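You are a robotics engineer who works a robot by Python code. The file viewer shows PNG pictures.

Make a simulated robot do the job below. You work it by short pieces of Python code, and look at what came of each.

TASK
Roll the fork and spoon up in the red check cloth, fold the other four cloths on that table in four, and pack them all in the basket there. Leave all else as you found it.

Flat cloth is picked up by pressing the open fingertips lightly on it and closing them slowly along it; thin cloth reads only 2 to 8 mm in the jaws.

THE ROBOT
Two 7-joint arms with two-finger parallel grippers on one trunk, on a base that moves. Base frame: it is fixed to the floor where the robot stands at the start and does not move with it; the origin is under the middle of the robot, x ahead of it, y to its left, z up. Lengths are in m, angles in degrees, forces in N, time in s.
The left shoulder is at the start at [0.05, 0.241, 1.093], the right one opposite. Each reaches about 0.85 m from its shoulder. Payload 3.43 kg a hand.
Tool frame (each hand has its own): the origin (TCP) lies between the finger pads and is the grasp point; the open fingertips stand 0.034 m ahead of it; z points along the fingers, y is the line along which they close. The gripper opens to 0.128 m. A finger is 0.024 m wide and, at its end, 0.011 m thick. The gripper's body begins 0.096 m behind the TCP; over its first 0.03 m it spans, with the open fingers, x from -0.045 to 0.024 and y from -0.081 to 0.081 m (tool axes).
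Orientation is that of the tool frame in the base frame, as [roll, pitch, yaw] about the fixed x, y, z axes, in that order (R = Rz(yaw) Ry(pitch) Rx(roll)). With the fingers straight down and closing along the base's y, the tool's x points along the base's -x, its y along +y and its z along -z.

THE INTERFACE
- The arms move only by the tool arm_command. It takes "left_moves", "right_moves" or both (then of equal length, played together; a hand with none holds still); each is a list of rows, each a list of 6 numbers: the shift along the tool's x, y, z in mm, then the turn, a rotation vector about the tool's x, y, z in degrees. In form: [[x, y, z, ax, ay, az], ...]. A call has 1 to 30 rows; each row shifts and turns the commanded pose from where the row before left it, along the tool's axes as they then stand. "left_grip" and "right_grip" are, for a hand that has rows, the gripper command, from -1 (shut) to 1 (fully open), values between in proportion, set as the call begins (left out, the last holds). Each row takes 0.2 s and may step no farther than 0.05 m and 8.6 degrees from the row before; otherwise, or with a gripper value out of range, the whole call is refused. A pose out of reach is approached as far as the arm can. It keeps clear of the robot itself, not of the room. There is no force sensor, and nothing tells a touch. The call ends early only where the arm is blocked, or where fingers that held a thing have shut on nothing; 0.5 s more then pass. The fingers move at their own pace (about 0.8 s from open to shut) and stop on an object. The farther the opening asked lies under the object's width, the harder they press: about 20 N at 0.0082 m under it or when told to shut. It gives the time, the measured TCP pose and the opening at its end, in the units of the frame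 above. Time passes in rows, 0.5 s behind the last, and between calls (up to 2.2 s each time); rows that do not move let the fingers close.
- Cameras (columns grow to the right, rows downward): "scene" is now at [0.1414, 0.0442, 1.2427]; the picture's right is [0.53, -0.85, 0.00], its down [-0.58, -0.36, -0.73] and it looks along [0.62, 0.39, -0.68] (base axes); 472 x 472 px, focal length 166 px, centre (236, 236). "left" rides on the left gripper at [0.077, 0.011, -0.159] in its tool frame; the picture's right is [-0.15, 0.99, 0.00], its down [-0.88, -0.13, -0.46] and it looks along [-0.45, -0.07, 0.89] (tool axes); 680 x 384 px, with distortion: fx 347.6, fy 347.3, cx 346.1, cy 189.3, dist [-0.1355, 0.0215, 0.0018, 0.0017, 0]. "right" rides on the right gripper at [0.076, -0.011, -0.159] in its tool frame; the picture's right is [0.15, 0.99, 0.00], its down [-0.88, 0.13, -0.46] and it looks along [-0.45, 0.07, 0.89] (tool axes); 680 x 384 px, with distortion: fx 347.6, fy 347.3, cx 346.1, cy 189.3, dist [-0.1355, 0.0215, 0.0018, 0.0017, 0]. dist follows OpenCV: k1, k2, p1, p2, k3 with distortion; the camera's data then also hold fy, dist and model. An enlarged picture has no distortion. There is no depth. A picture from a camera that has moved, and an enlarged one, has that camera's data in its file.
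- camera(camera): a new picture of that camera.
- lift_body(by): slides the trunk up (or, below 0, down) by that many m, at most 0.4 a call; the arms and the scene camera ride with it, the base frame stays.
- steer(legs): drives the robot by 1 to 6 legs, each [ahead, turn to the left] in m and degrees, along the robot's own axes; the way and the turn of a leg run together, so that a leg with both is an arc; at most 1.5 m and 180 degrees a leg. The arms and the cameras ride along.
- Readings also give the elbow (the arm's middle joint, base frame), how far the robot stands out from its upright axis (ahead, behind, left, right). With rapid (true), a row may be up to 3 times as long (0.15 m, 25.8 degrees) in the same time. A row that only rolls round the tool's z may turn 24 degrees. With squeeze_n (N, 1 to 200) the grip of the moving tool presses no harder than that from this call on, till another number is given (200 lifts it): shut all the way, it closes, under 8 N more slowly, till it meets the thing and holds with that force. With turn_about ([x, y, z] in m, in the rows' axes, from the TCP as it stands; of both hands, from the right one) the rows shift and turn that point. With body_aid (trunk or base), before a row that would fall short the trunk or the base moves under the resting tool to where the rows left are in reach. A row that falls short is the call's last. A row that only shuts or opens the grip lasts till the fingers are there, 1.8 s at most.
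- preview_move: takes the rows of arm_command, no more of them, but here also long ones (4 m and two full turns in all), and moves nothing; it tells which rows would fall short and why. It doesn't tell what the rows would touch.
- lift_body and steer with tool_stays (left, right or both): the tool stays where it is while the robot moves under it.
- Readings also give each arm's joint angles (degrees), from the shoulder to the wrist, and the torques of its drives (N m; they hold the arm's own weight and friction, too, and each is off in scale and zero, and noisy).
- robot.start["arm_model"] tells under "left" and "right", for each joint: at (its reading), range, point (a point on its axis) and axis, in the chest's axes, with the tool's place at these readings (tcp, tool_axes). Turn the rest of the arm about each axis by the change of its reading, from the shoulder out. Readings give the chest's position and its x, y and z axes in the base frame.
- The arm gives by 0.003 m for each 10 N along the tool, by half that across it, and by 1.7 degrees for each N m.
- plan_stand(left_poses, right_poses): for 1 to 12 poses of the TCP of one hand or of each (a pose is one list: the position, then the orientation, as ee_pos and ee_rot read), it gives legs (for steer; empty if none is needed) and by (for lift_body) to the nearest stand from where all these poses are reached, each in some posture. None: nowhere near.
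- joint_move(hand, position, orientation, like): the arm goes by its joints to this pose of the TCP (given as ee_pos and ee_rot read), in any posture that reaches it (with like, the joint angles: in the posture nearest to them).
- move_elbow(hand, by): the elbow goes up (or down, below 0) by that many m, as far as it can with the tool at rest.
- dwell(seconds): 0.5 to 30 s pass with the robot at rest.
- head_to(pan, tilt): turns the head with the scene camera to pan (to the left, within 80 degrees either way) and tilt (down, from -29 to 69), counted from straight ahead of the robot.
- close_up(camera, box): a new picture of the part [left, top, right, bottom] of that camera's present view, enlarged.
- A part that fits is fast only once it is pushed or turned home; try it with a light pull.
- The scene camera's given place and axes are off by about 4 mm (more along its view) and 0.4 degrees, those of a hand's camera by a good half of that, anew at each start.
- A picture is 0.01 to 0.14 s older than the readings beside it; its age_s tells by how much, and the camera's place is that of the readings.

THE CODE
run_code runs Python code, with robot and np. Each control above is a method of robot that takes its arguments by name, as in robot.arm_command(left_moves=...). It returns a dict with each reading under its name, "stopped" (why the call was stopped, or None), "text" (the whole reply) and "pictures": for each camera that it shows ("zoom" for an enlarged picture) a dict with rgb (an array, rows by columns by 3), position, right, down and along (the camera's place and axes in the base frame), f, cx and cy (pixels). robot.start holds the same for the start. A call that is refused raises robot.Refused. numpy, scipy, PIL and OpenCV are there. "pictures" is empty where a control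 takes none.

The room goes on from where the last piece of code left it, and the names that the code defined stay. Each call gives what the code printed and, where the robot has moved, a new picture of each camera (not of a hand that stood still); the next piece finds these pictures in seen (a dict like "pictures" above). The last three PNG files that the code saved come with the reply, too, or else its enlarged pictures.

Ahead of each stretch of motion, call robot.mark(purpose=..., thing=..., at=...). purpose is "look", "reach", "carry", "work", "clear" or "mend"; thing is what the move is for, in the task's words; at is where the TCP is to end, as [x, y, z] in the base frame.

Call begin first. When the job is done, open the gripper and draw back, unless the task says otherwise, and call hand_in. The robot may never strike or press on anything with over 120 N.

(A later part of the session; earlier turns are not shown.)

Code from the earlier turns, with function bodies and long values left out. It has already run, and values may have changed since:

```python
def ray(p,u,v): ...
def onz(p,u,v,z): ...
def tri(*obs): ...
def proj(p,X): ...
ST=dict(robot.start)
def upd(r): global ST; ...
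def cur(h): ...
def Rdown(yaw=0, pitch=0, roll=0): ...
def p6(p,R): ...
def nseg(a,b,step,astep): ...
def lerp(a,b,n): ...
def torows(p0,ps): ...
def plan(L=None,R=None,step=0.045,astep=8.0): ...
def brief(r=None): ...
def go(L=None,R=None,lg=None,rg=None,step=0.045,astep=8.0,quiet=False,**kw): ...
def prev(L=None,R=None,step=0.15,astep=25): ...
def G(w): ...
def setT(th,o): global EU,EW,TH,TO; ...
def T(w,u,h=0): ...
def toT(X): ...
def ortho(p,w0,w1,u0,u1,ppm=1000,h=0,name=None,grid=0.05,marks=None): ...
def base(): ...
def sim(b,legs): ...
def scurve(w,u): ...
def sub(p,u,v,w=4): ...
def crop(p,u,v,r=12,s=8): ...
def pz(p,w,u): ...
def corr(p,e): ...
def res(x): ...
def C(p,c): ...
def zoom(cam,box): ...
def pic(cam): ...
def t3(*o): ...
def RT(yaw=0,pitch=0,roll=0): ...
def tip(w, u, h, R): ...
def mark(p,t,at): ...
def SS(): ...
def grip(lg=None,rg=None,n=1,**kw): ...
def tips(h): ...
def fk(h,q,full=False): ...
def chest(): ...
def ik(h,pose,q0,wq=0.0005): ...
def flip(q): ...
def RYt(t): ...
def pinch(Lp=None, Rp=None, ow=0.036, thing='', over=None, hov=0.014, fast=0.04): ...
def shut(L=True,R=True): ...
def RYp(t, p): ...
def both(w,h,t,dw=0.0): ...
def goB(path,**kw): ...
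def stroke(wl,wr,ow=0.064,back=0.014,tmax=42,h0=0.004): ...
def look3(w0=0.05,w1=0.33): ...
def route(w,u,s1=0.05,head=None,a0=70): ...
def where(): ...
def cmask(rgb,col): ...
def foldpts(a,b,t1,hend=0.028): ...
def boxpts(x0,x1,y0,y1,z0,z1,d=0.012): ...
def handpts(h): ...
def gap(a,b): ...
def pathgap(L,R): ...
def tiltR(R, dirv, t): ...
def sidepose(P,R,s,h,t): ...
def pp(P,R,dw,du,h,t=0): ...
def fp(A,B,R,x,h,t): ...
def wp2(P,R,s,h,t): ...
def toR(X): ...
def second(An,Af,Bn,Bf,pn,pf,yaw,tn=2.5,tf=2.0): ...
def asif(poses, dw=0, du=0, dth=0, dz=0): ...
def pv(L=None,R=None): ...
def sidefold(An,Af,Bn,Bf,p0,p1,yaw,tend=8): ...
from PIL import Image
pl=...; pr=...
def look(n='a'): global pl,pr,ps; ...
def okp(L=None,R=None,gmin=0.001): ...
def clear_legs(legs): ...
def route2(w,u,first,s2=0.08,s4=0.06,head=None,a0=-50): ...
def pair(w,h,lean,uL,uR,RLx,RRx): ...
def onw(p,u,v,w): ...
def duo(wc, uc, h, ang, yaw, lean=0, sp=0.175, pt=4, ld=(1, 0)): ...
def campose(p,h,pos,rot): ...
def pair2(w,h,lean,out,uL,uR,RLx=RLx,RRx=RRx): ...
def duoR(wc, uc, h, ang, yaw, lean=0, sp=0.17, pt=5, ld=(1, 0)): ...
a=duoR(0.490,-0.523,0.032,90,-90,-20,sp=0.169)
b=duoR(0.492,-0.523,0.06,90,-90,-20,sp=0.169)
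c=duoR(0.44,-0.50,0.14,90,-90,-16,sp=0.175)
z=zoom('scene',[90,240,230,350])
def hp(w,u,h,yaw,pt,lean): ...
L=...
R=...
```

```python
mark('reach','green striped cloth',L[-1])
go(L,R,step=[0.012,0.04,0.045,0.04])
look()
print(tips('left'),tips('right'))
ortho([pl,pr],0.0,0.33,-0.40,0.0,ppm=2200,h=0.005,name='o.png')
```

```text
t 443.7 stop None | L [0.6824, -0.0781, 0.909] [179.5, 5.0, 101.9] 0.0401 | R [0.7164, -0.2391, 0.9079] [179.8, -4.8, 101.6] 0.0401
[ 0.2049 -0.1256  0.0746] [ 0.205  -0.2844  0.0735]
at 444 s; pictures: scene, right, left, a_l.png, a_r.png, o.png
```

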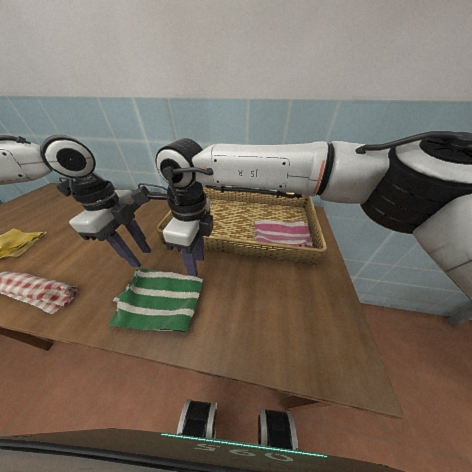

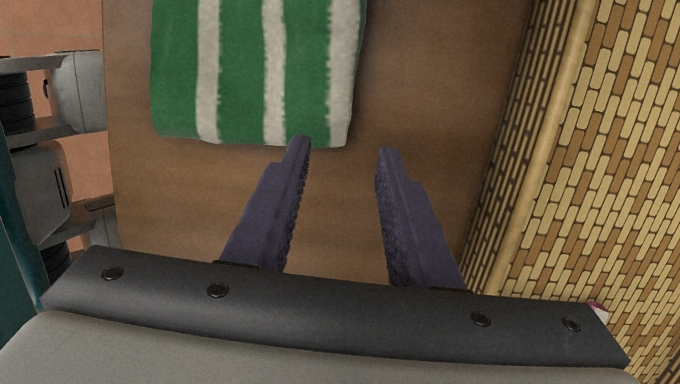

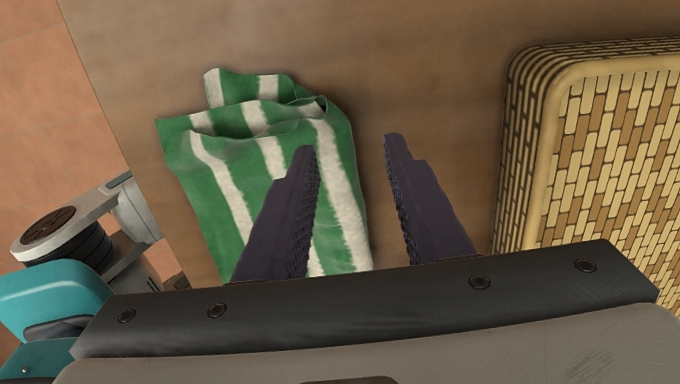

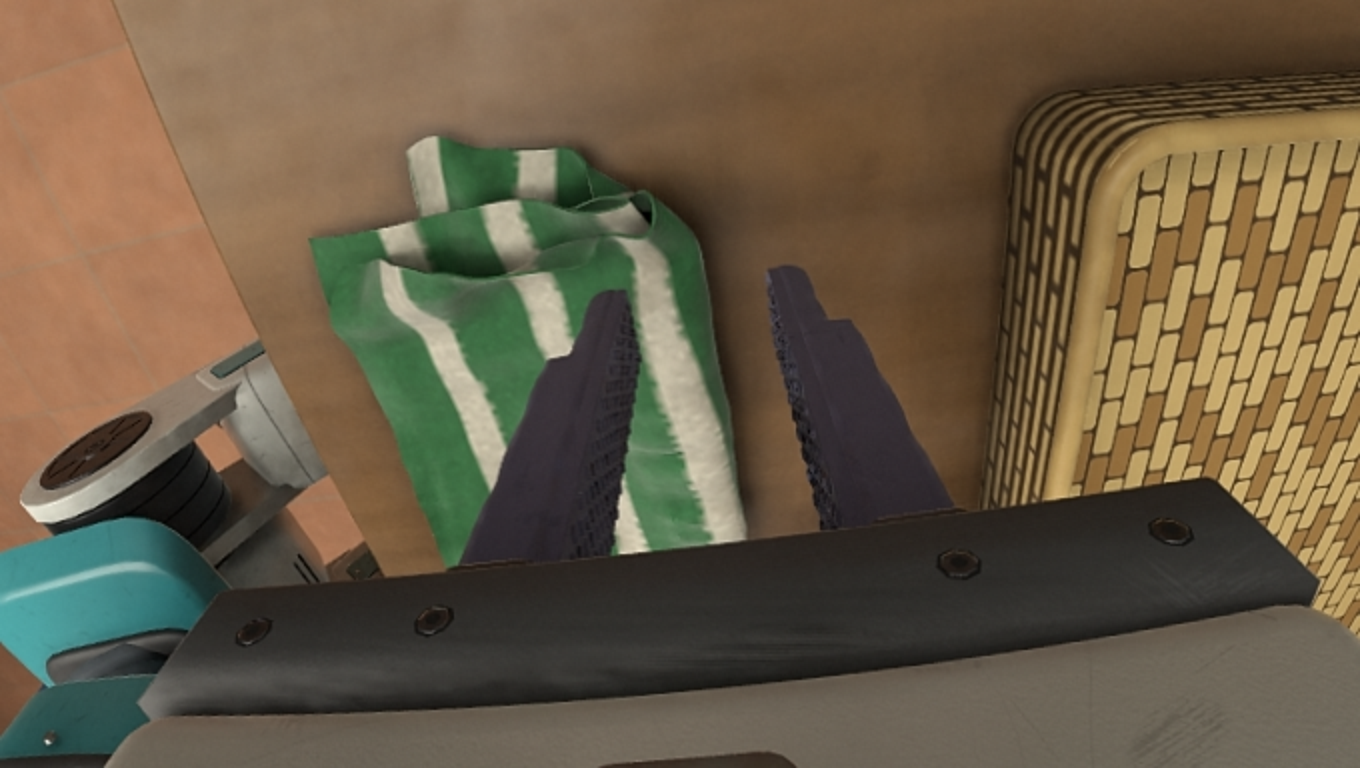

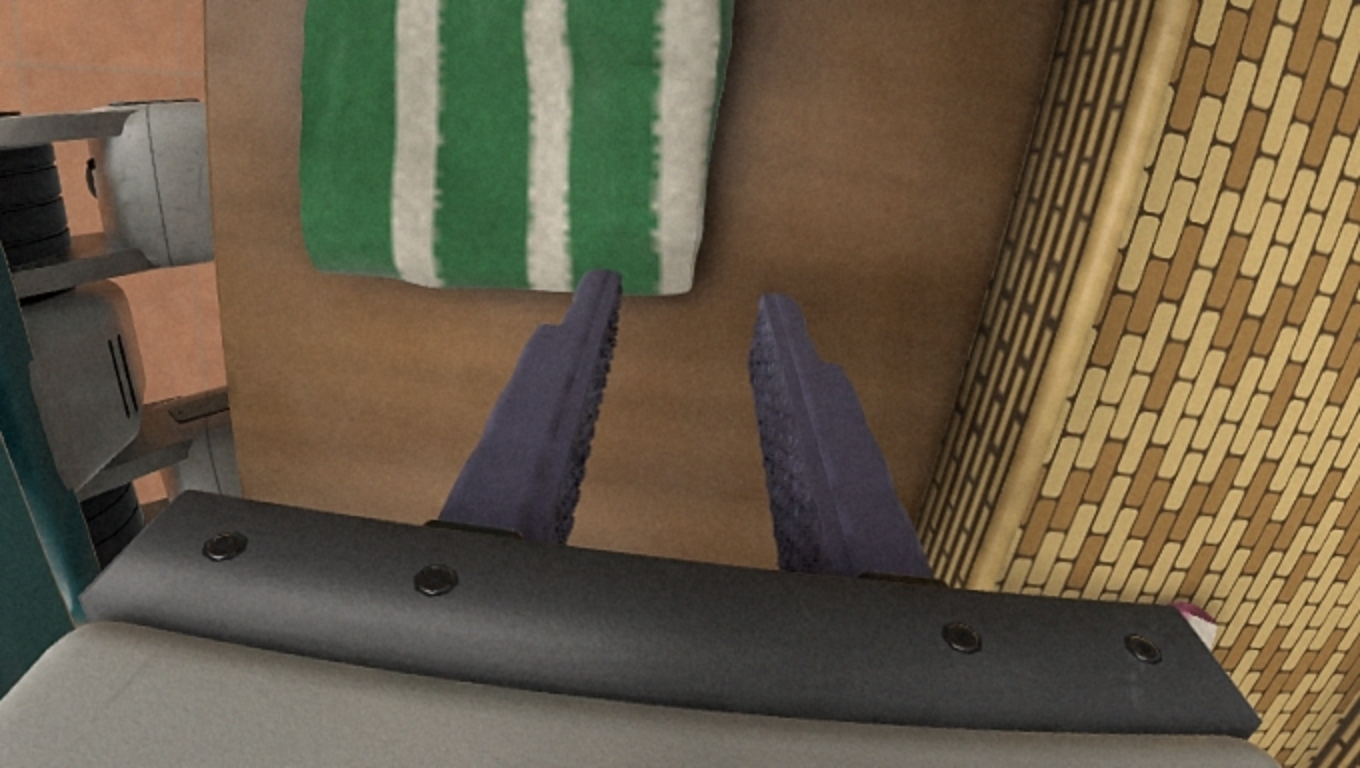

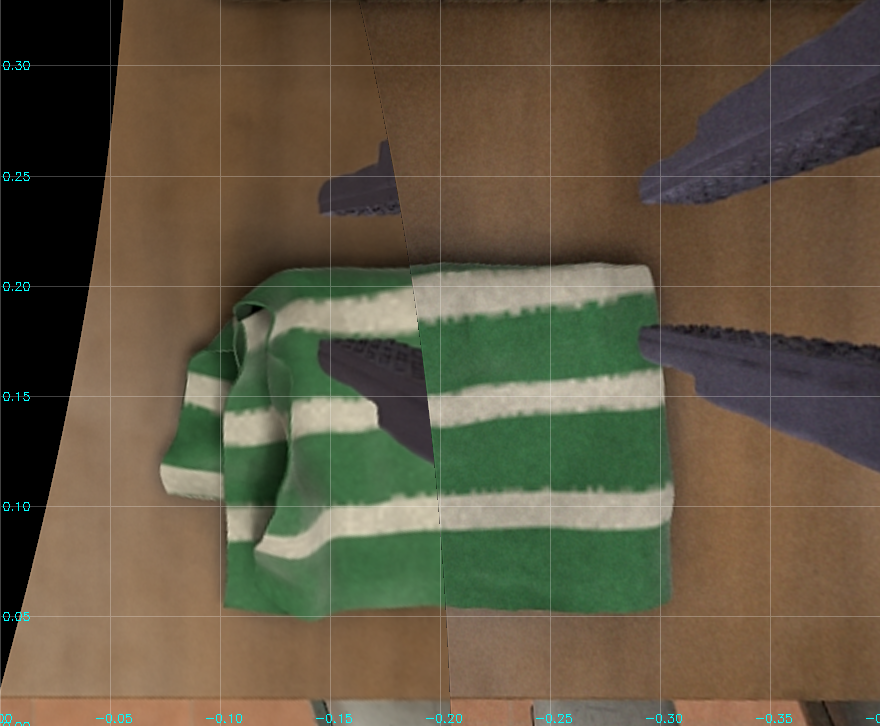

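```python
L=[hp(0.193,-0.133,0.03,-90,5,3),hp(0.192,-0.133,0.001,-90,5,3)]
R=[hp(0.203,-0.287,0.03,-90,-5,3),hp(0.202,-0.287,0.001,-90,-5,3)]
ok=okp(L,R);print(ok)
if ok:
    mark('reach','green striped cloth',L[-1])
    go(L,R,lg=G(0.05),rg=G(0.032),step=[0.02,0.01])
    print(tips('left'),tips('right'))
    look()
```

```text
[0.006, 0.006] every row is in reach
True
t 445.2 stop None | L [0.6733, -0.0874, 0.8371] [-176.6, 5.0, 102.2] 0.05 | R [0.7157, -0.242, 0.8364] [-176.8, -5.2, 101.8] 0.0321
[ 0.1918 -0.1329  0.0028] [ 0.2017 -0.2868  0.0021]
at 445 s; pictures: scene, right, left, a_l.png, a_r.png
```

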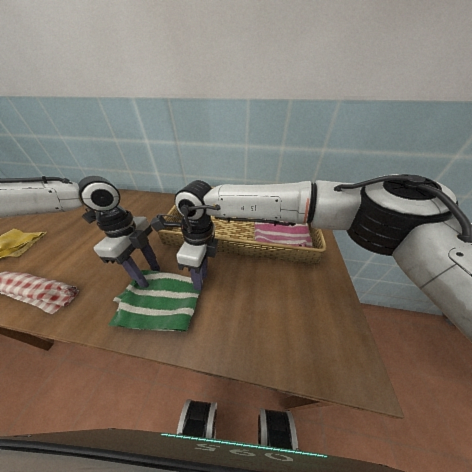

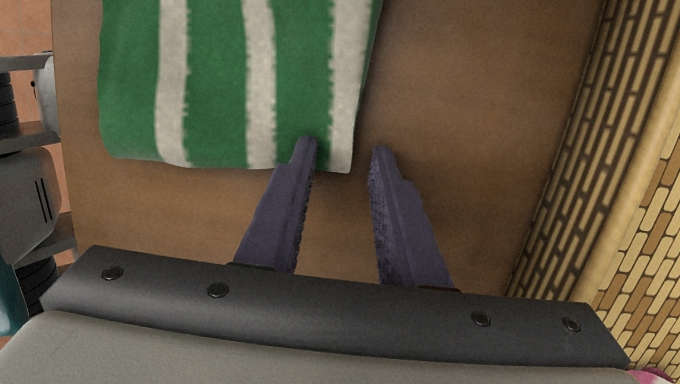

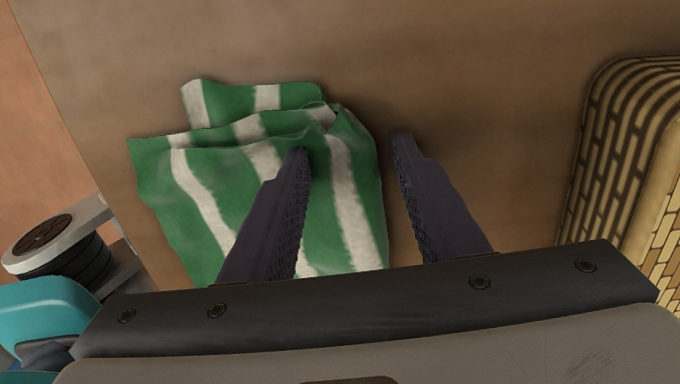

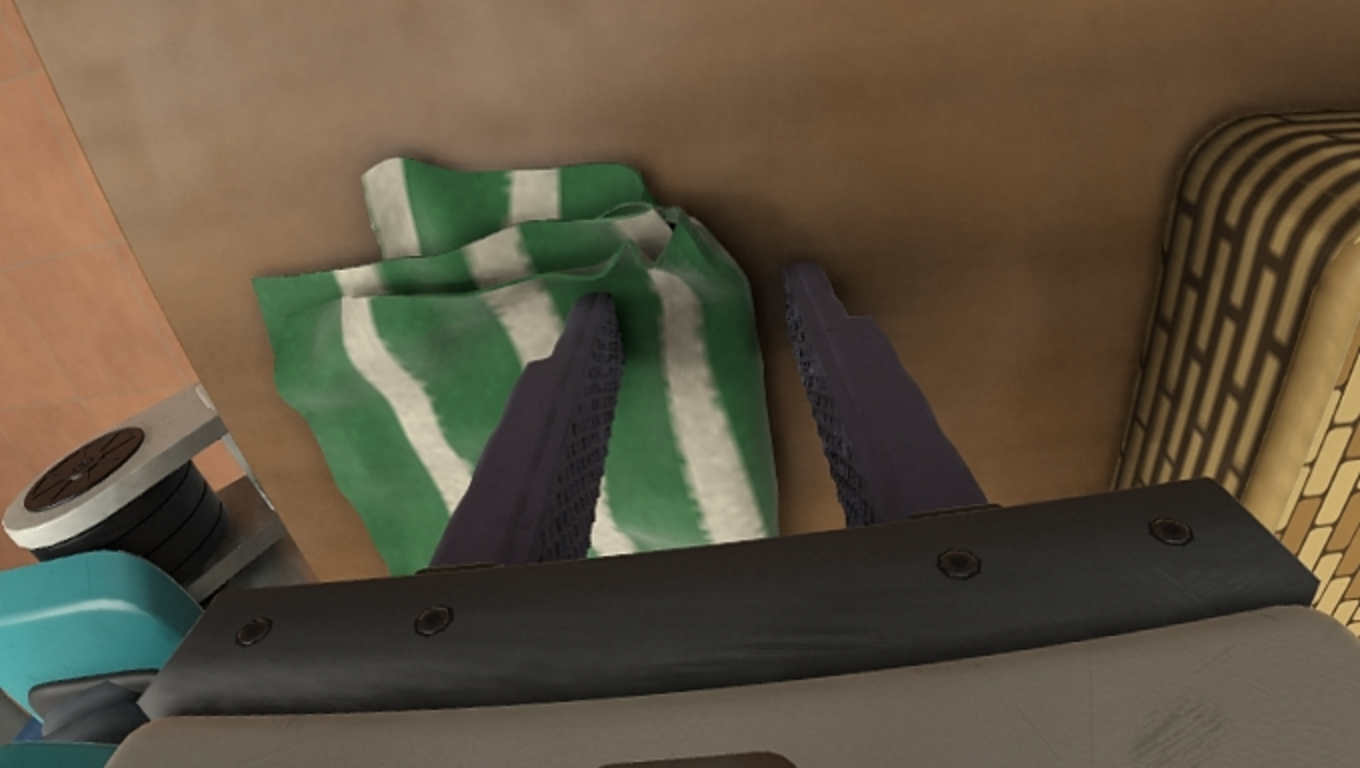

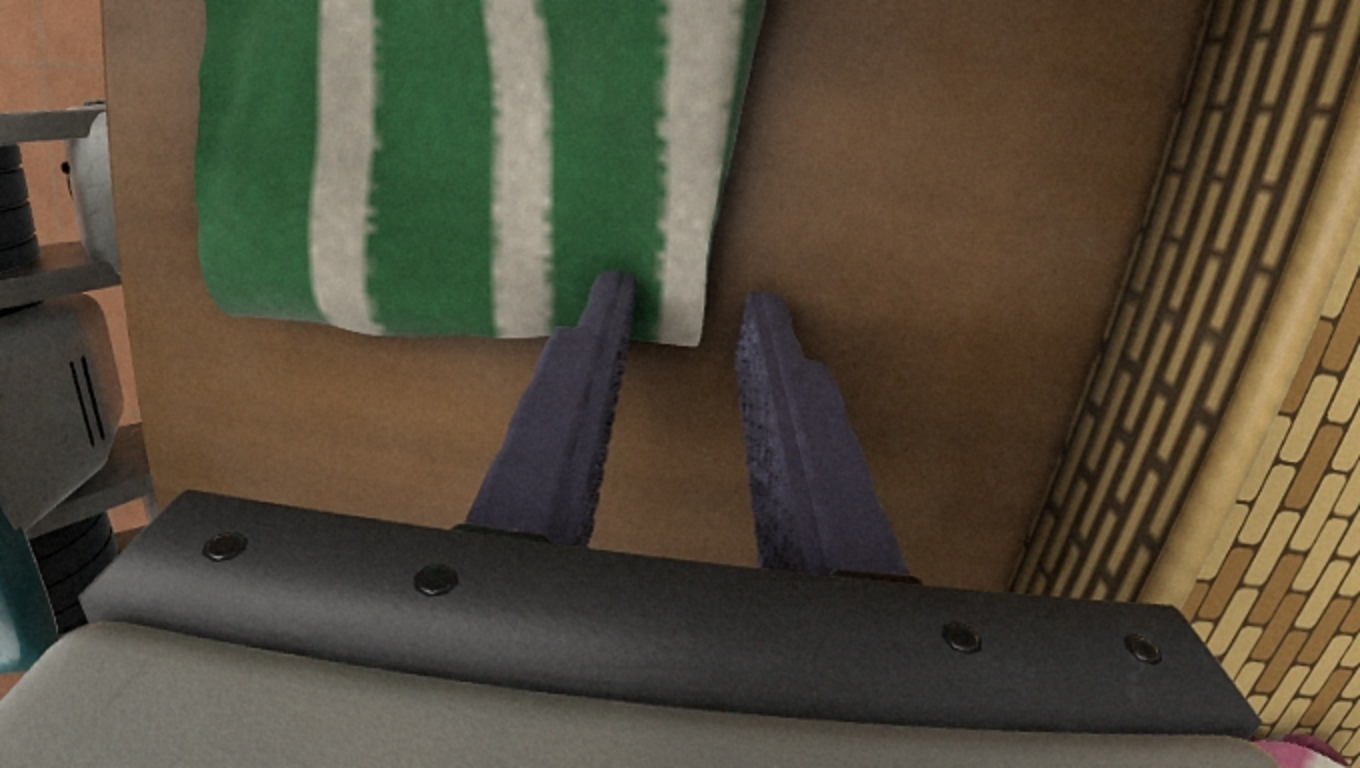

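```python
shut(); grip(-1,-1,squeeze_n=20)
print(tips('left'),tips('right'))
look()
```

```text
t 449.5 stop None | L [0.6729, -0.0879, 0.8379] [-176.6, 5.0, 102.3] 0.012 | R [0.7153, -0.2422, 0.8366] [-176.9, -5.2, 101.8] 0.0051
t 450.5 stop None | L [0.6734, -0.0876, 0.8385] [-176.8, 5.1, 101.9] 0.0046 | R [0.7157, -0.2422, 0.8366] [-176.9, -5.3, 101.7] 0.004
[ 0.1919 -0.1331  0.0042] [ 0.2017 -0.287   0.0023]
at 451 s; pictures: scene, right, left, a_l.png, a_r.png
```

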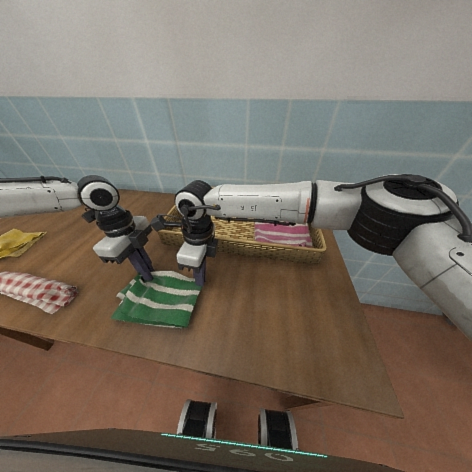

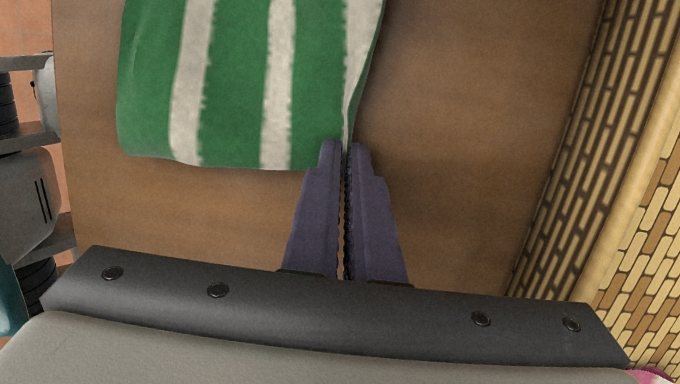

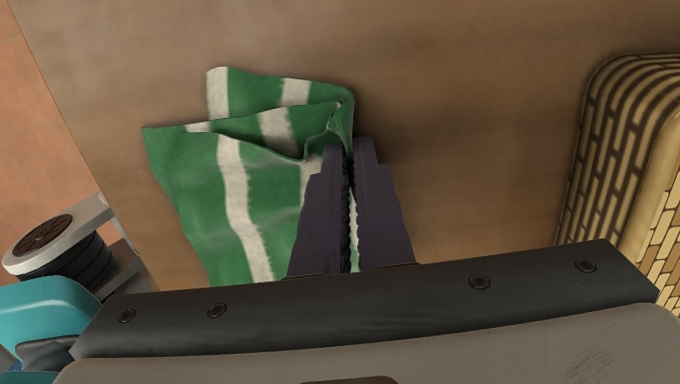

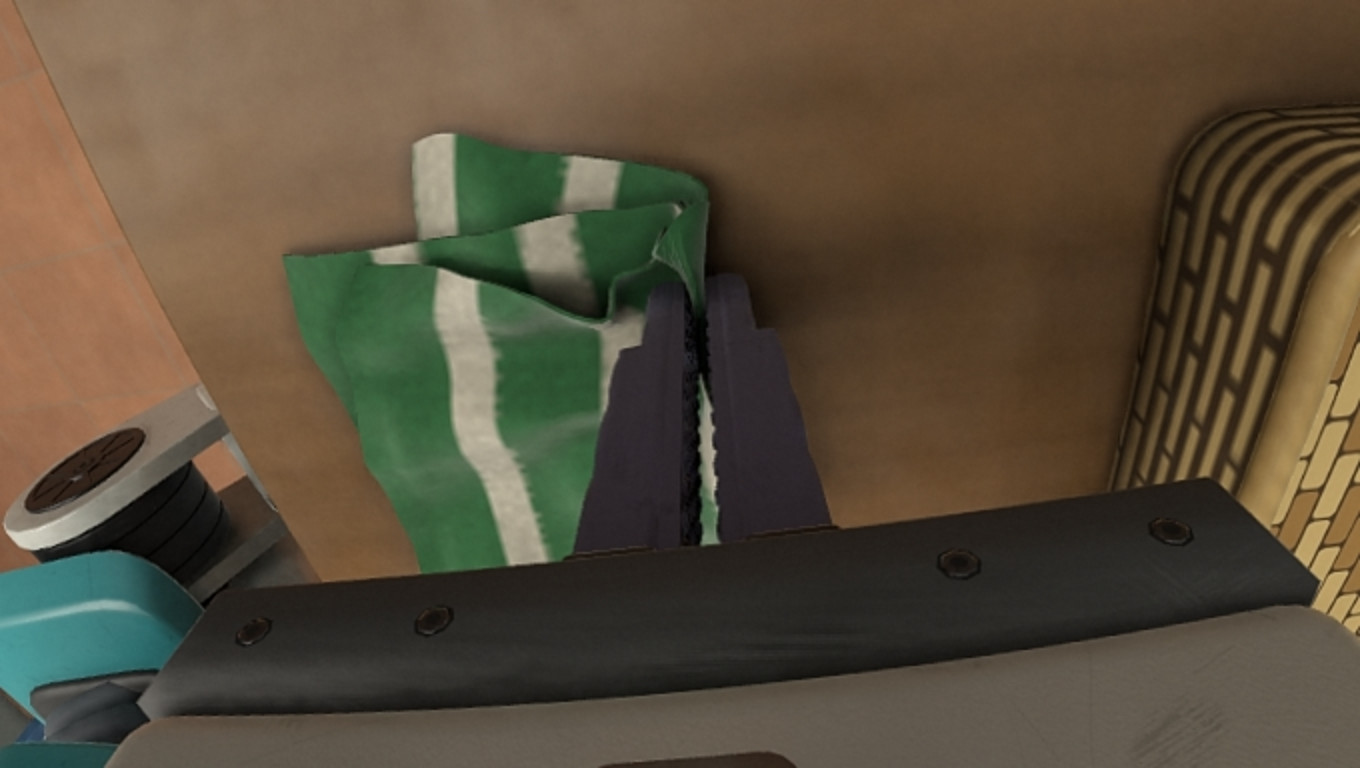

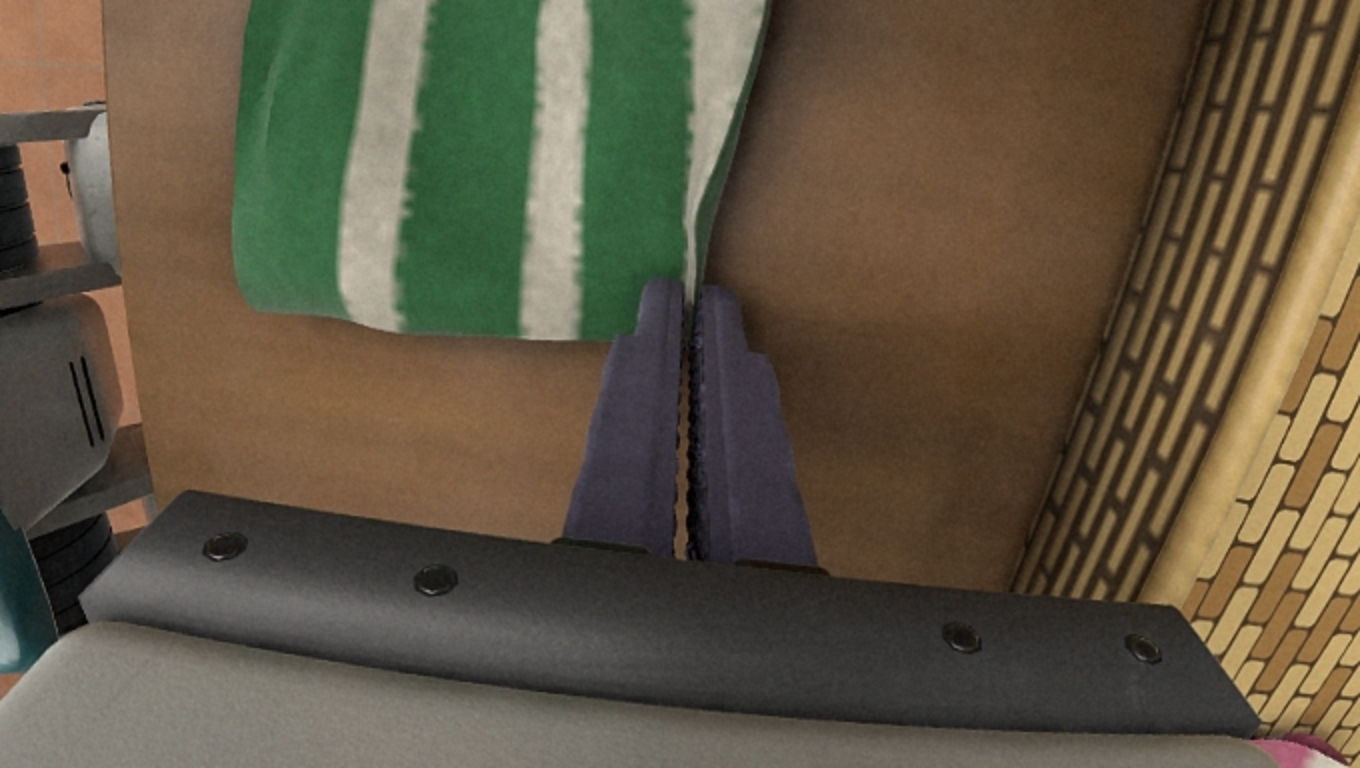

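```python
wp=[(0.21,-0.222,0.04,0),(0.235,-0.262,0.10,-4),(0.278,-0.315,0.138,-10)]
P=[duoR(w,u,h,90,-90,l,sp=0.155) for w,u,h,l in wp]
P[0]=(hp(0.205,-0.145,0.04,-90,5,0),hp(0.212,-0.2995,0.04,-90,-5,0))
wp2=[(0.31,0.125,-12),(0.37,0.108,-15),(0.425,0.068,-18),(0.46,0.04,-20),(0.485,0.027,-21)]
P2=[duoR(w,-0.317,h,90,-90,l,sp=0.155) for w,h,l in wp2]
ok=okp([p[0] for p in P+P2],[p[1] for p in P+P2]);print(ok)
if ok:
    mark('carry','green striped cloth',P2[-1][0])
    go([p[0] for p in P],[p[1] for p in P],step=[0.015,0.02,0.02])
    look()
    z=zoom('scene',[130,170,300,320])
```

```text
[0.007, 0.007, 0.007, 0.007, 0.007, 0.007, 0.007, 0.007] every row is in reach
True
t 453.2 stop None | L [0.7723, -0.1727, 0.9681] [170.3, 5.0, 101.3] 0.0034 | R [0.8043, -0.3304, 0.9716] [169.9, -4.7, 102.7] 0.004
at 454 s; pictures: scene, right, left, a_l.png, a_r.png
```

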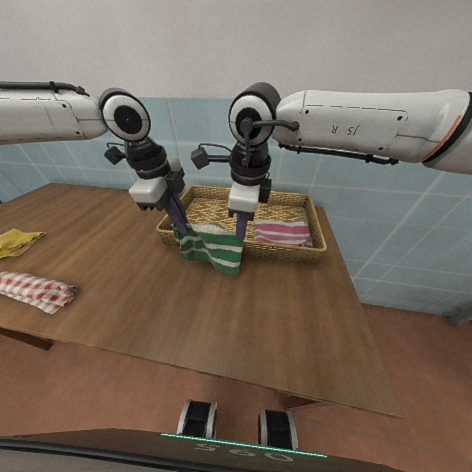

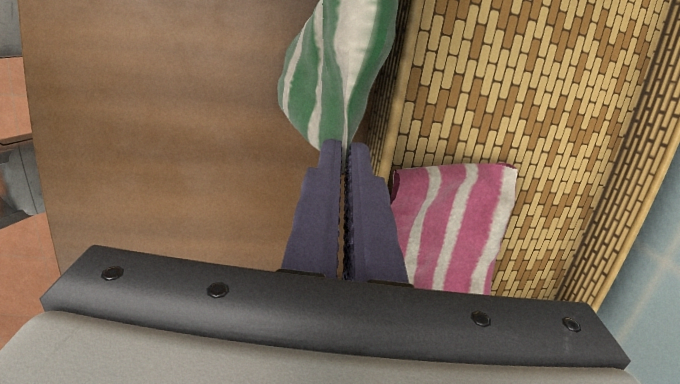

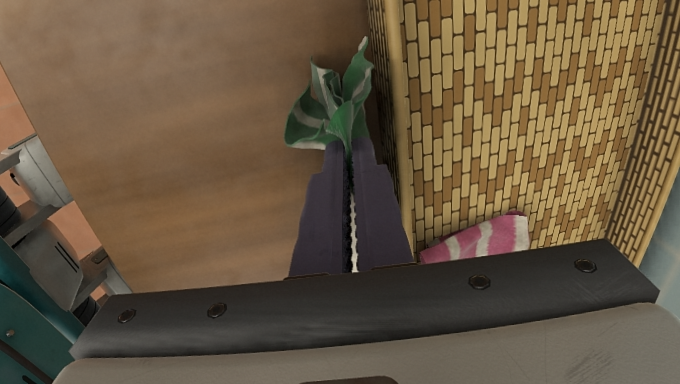

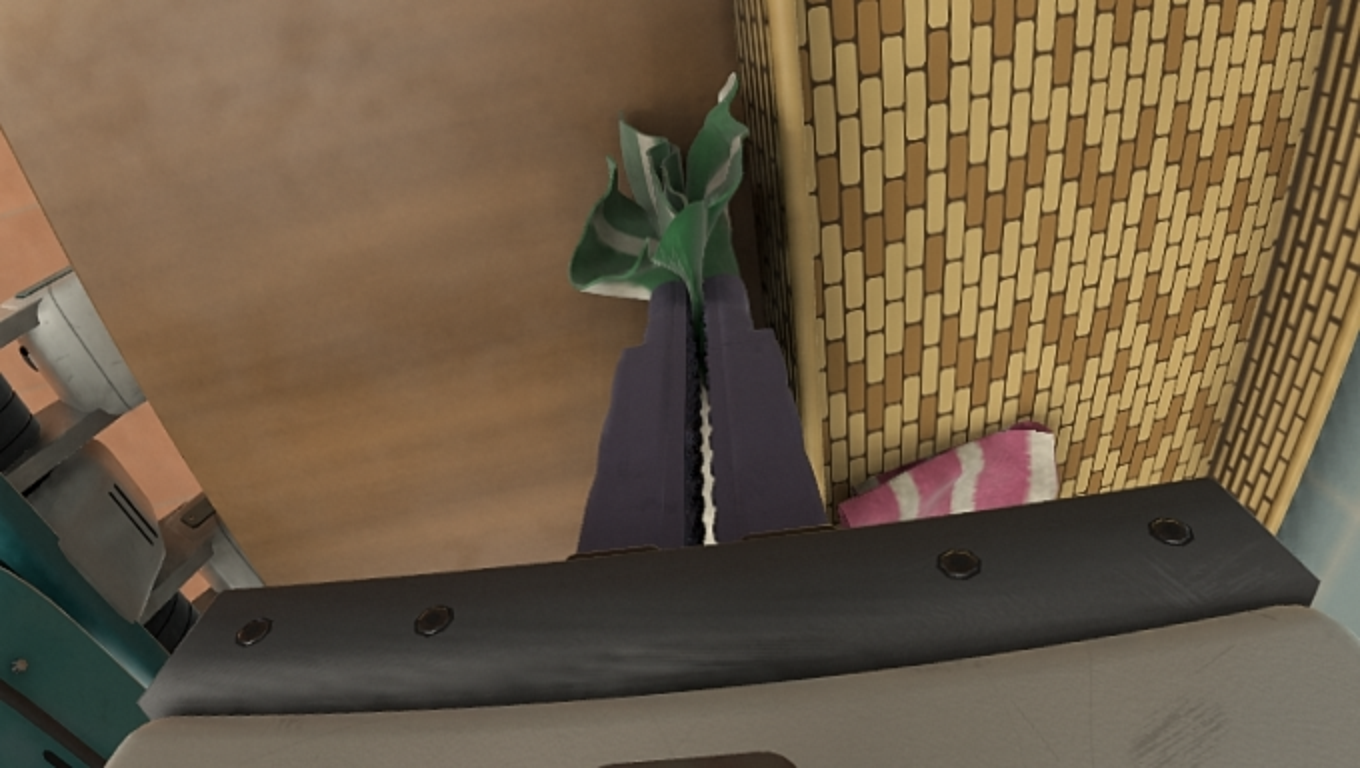

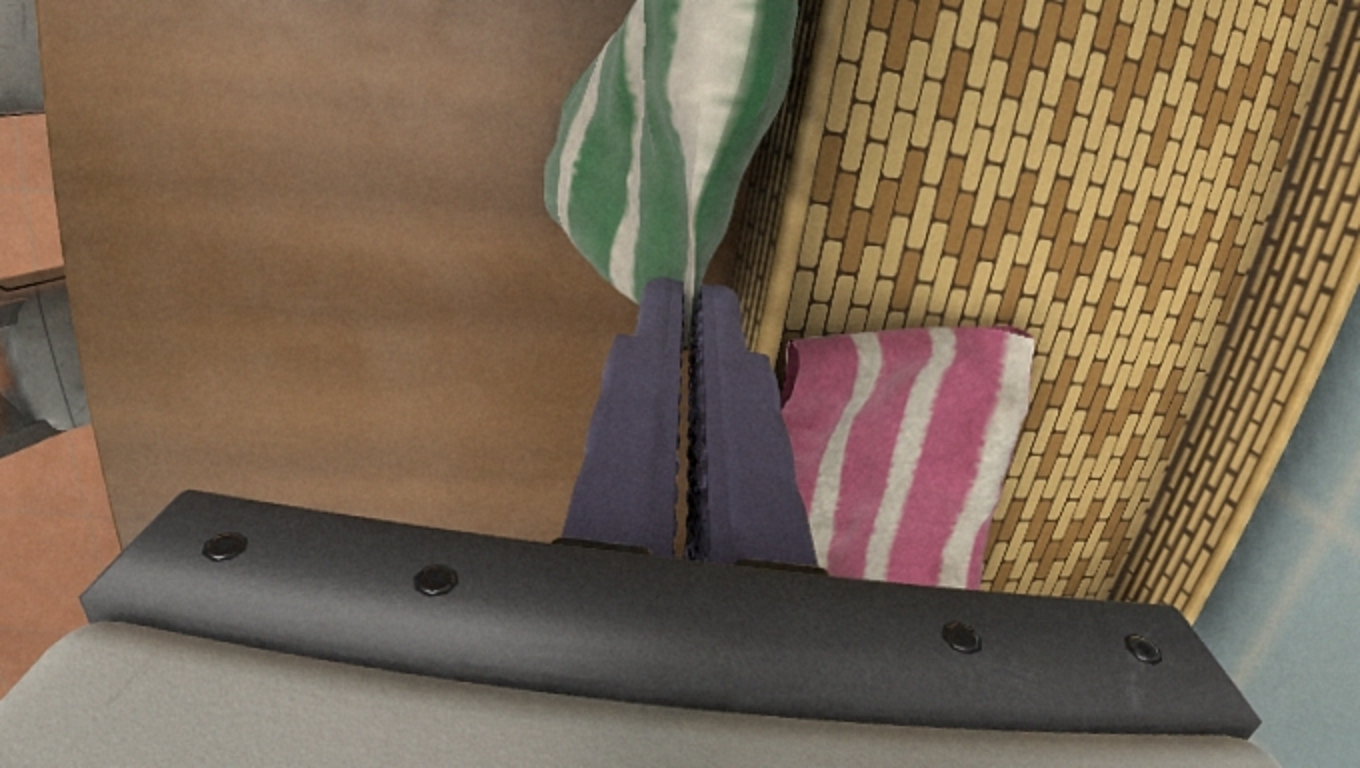

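```python
z=zoom('scene',[150,195,270,300]); Image.fromarray(z['rgb']).save('z.png')
z2=zoom('scene',[150,170,340,280])
ortho([z2,pr],0.30,0.70,-0.68,-0.08,ppm=1600,h=0.01,name='o.png')
```

```text
at 456 s; pictures: z.png, o.png
```

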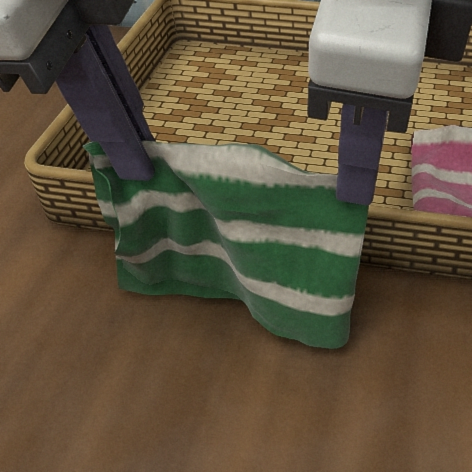

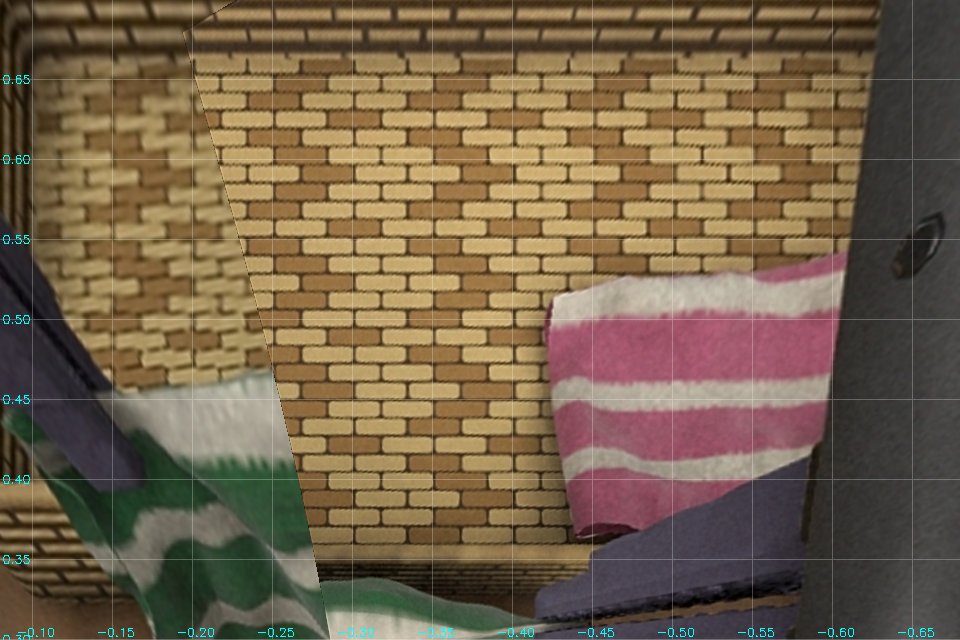

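```python
wp2=[(0.31,0.125,-12,0),(0.37,0.108,-15,0.002),(0.425,0.068,-18,0.005),(0.46,0.04,-20,0.006),(0.485,0.027,-21,0.006)]
L=[hp(w-d,-0.2395,h,-90,5,l) for w,h,l,d in wp2]
R=[hp(w+d,-0.3945,h,-90,-5,l) for w,h,l,d in wp2]
ok=okp(L,R);print(ok)
if ok:
    mark('carry','green striped cloth',L[-1])
    go(L,R,step=[0.018,0.018,0.015,0.012,0.01])
    look()
    z=zoom('scene',[150,170,340,280]); Image.fromarray(z['rgb']).save('z.png')
```

```text
[0.007, 0.007, 0.007, 0.008, 0.008] every row is in reach
True
t 459.7 stop None | L [0.9622, -0.1366, 0.8596] [158.7, 4.5, 99.6] 0.0034 | R [1.0071, -0.2904, 0.8585] [158.9, -4.7, 103.5] 0.004
at 460 s; pictures: scene, right, left, a_l.png, a_r.png, z.png
```

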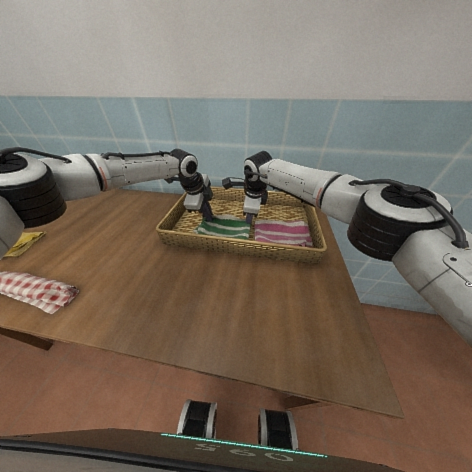

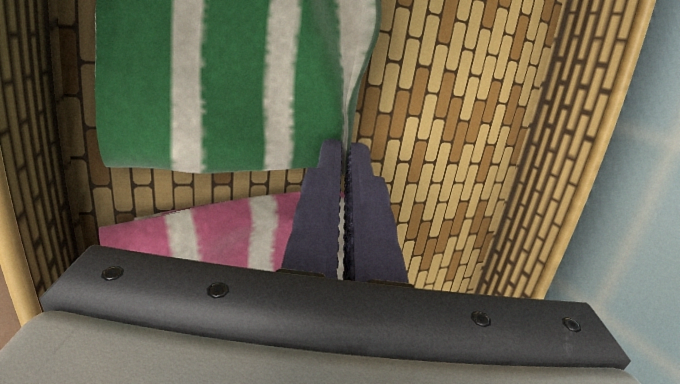

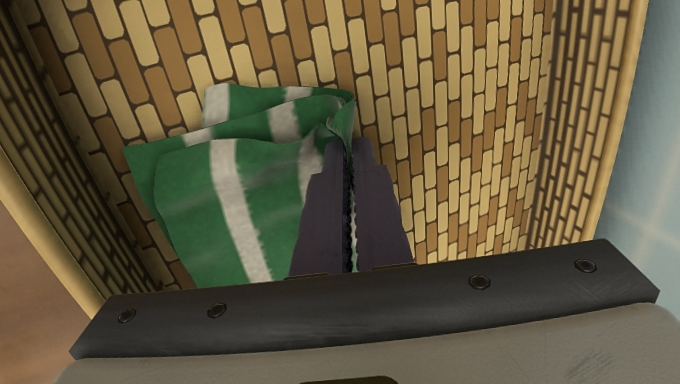

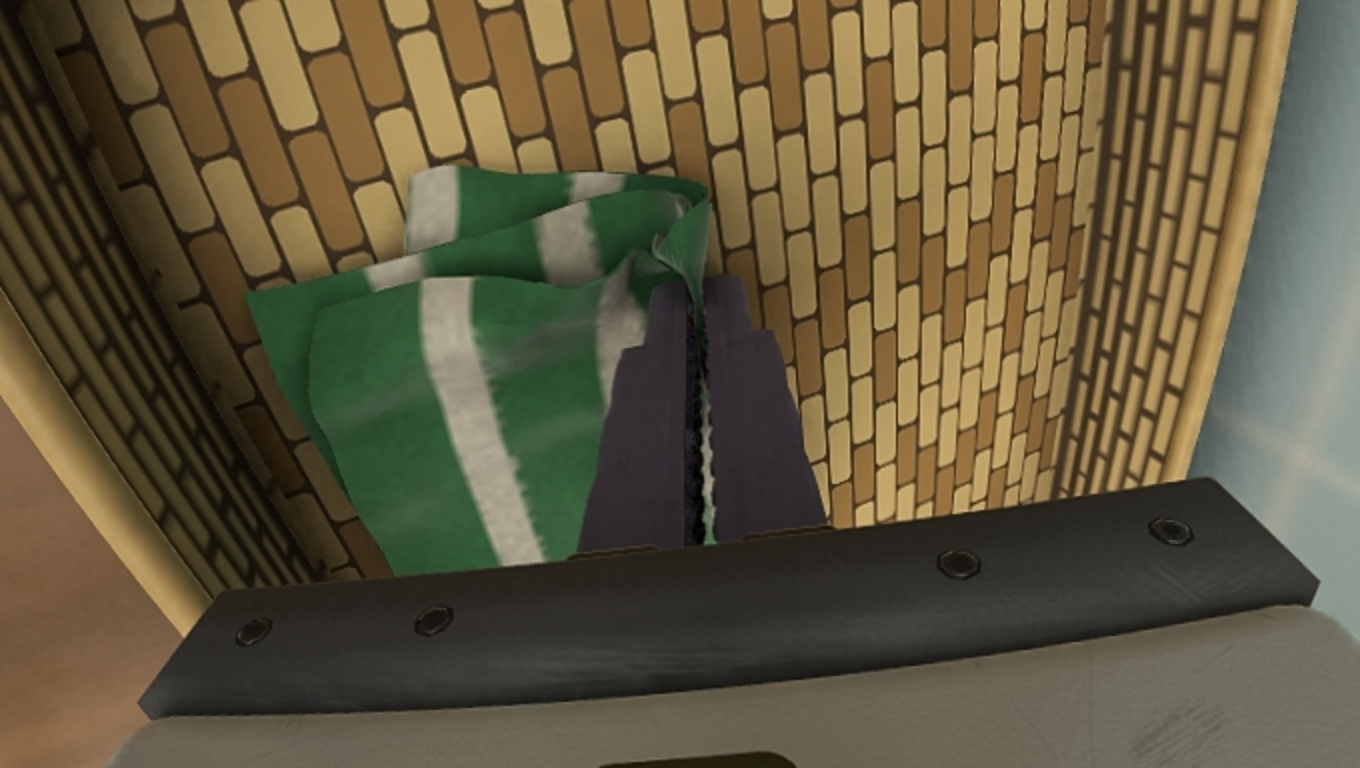

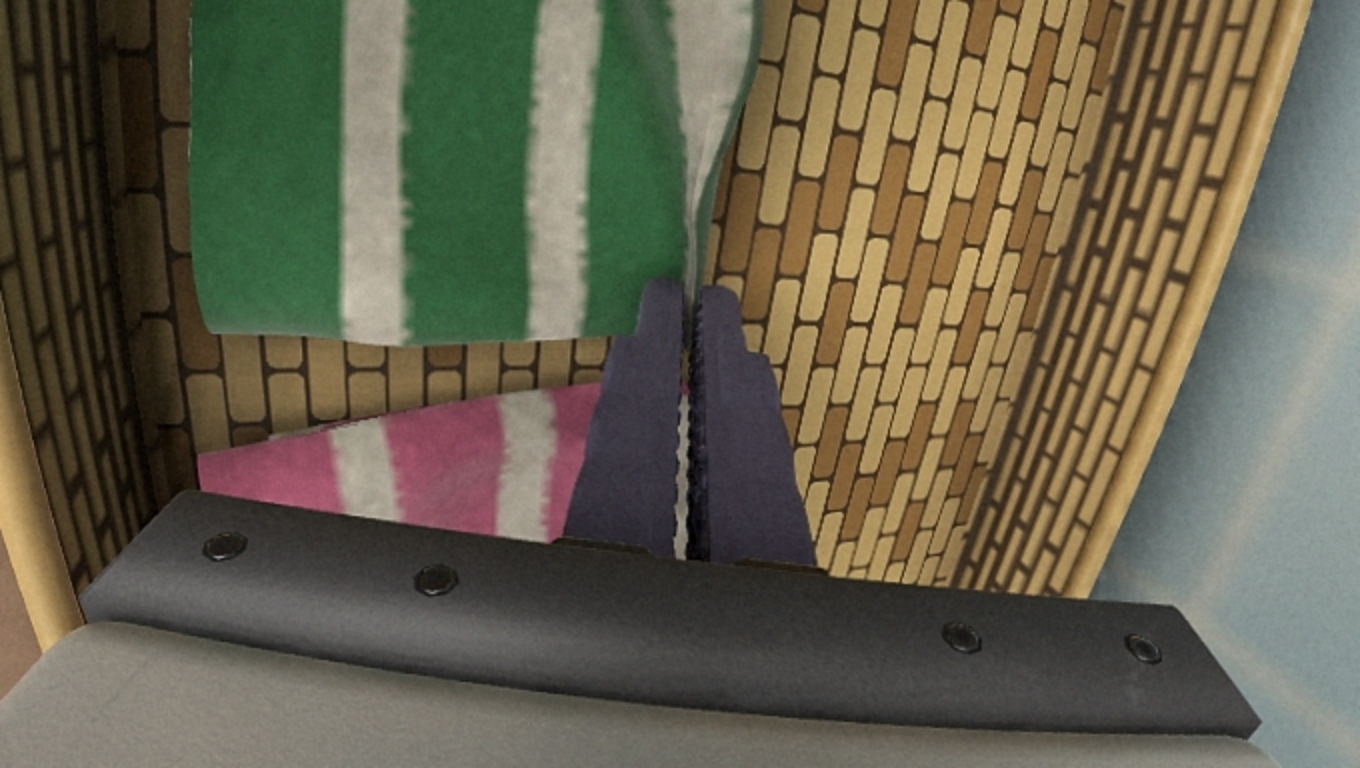

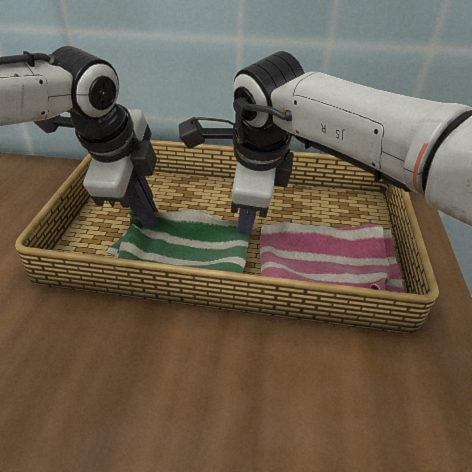

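```python
ortho([pl],0.32,0.56,-0.36,-0.10,ppm=3200,h=0.009,name='o.png',grid=0.02)
z=zoom('left',[100,50,400,280]); Image.fromarray(z['rgb']).save('z.png')
print(tips('left'),tips('right'))
```

```text
[ 0.4787 -0.2403  0.0275] [ 0.491  -0.3941  0.0264]
at 460 s; pictures: o.png, z.png
```

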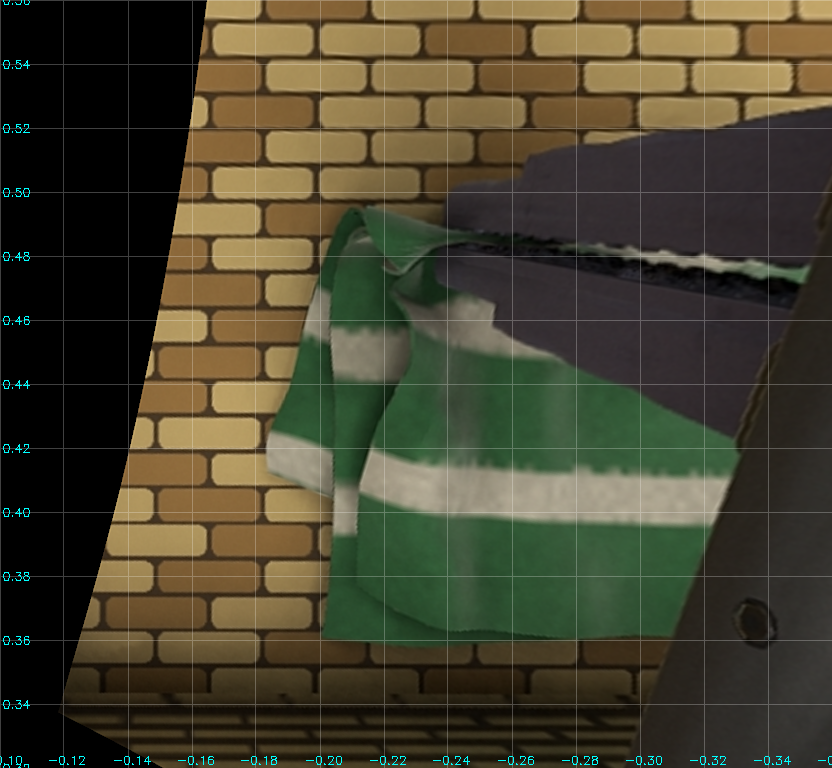

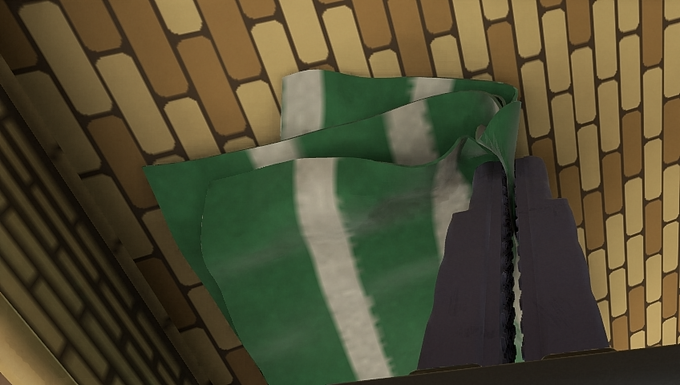

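```python
L0=[hp(0.488,-0.2395,0.030,-90,5,-21)];R0=[hp(0.496,-0.3945,0.031,-90,-5,-21)]
L=[hp(0.497,-0.238,0.055,-90,5,-21),hp(0.45,-0.225,0.10,-125,3,-12),hp(0.385,-0.212,0.075,-180,0,0)]
R=[hp(0.496,-0.397,0.06,-90,-5,-21),hp(0.42,-0.47,0.125,-90,-5,-12),hp(0.27,-0.56,0.16,-90,0,0)]
ok=okp(L0+L,R0+R);print(ok)
if ok:
    mark('clear','green striped cloth',L[0])
    go(L0,R0,lg=G(0.04),rg=G(0.04),step=0.003)
    mark('reach','green striped cloth',L[-1])
    go(L,R,step=[0.012,0.035,0.04])
    look()
    ortho([pl],0.32,0.56,-0.44,-0.10,ppm=2800,h=0.009,name='o.png',grid=0.02)
```

```text
[0.007, 0.008, 0.025, 0.113] every row is in reach
True
t 461.1 stop None | L [0.9719, -0.134, 0.8616] [159.3, 4.6, 100.2] 0.0405 | R [1.0126, -0.2895, 0.8634] [159.0, -4.8, 104.0] 0.0399
t 464.6 stop None | L [0.8763, -0.128, 0.9089] [180.0, -0.1, 11.9] 0.0405 | R [0.8347, -0.4925, 0.9942] [179.5, 0.0, 101.8] 0.0399
at 465 s; pictures: scene, right, left, a_l.png, a_r.png, o.png
```

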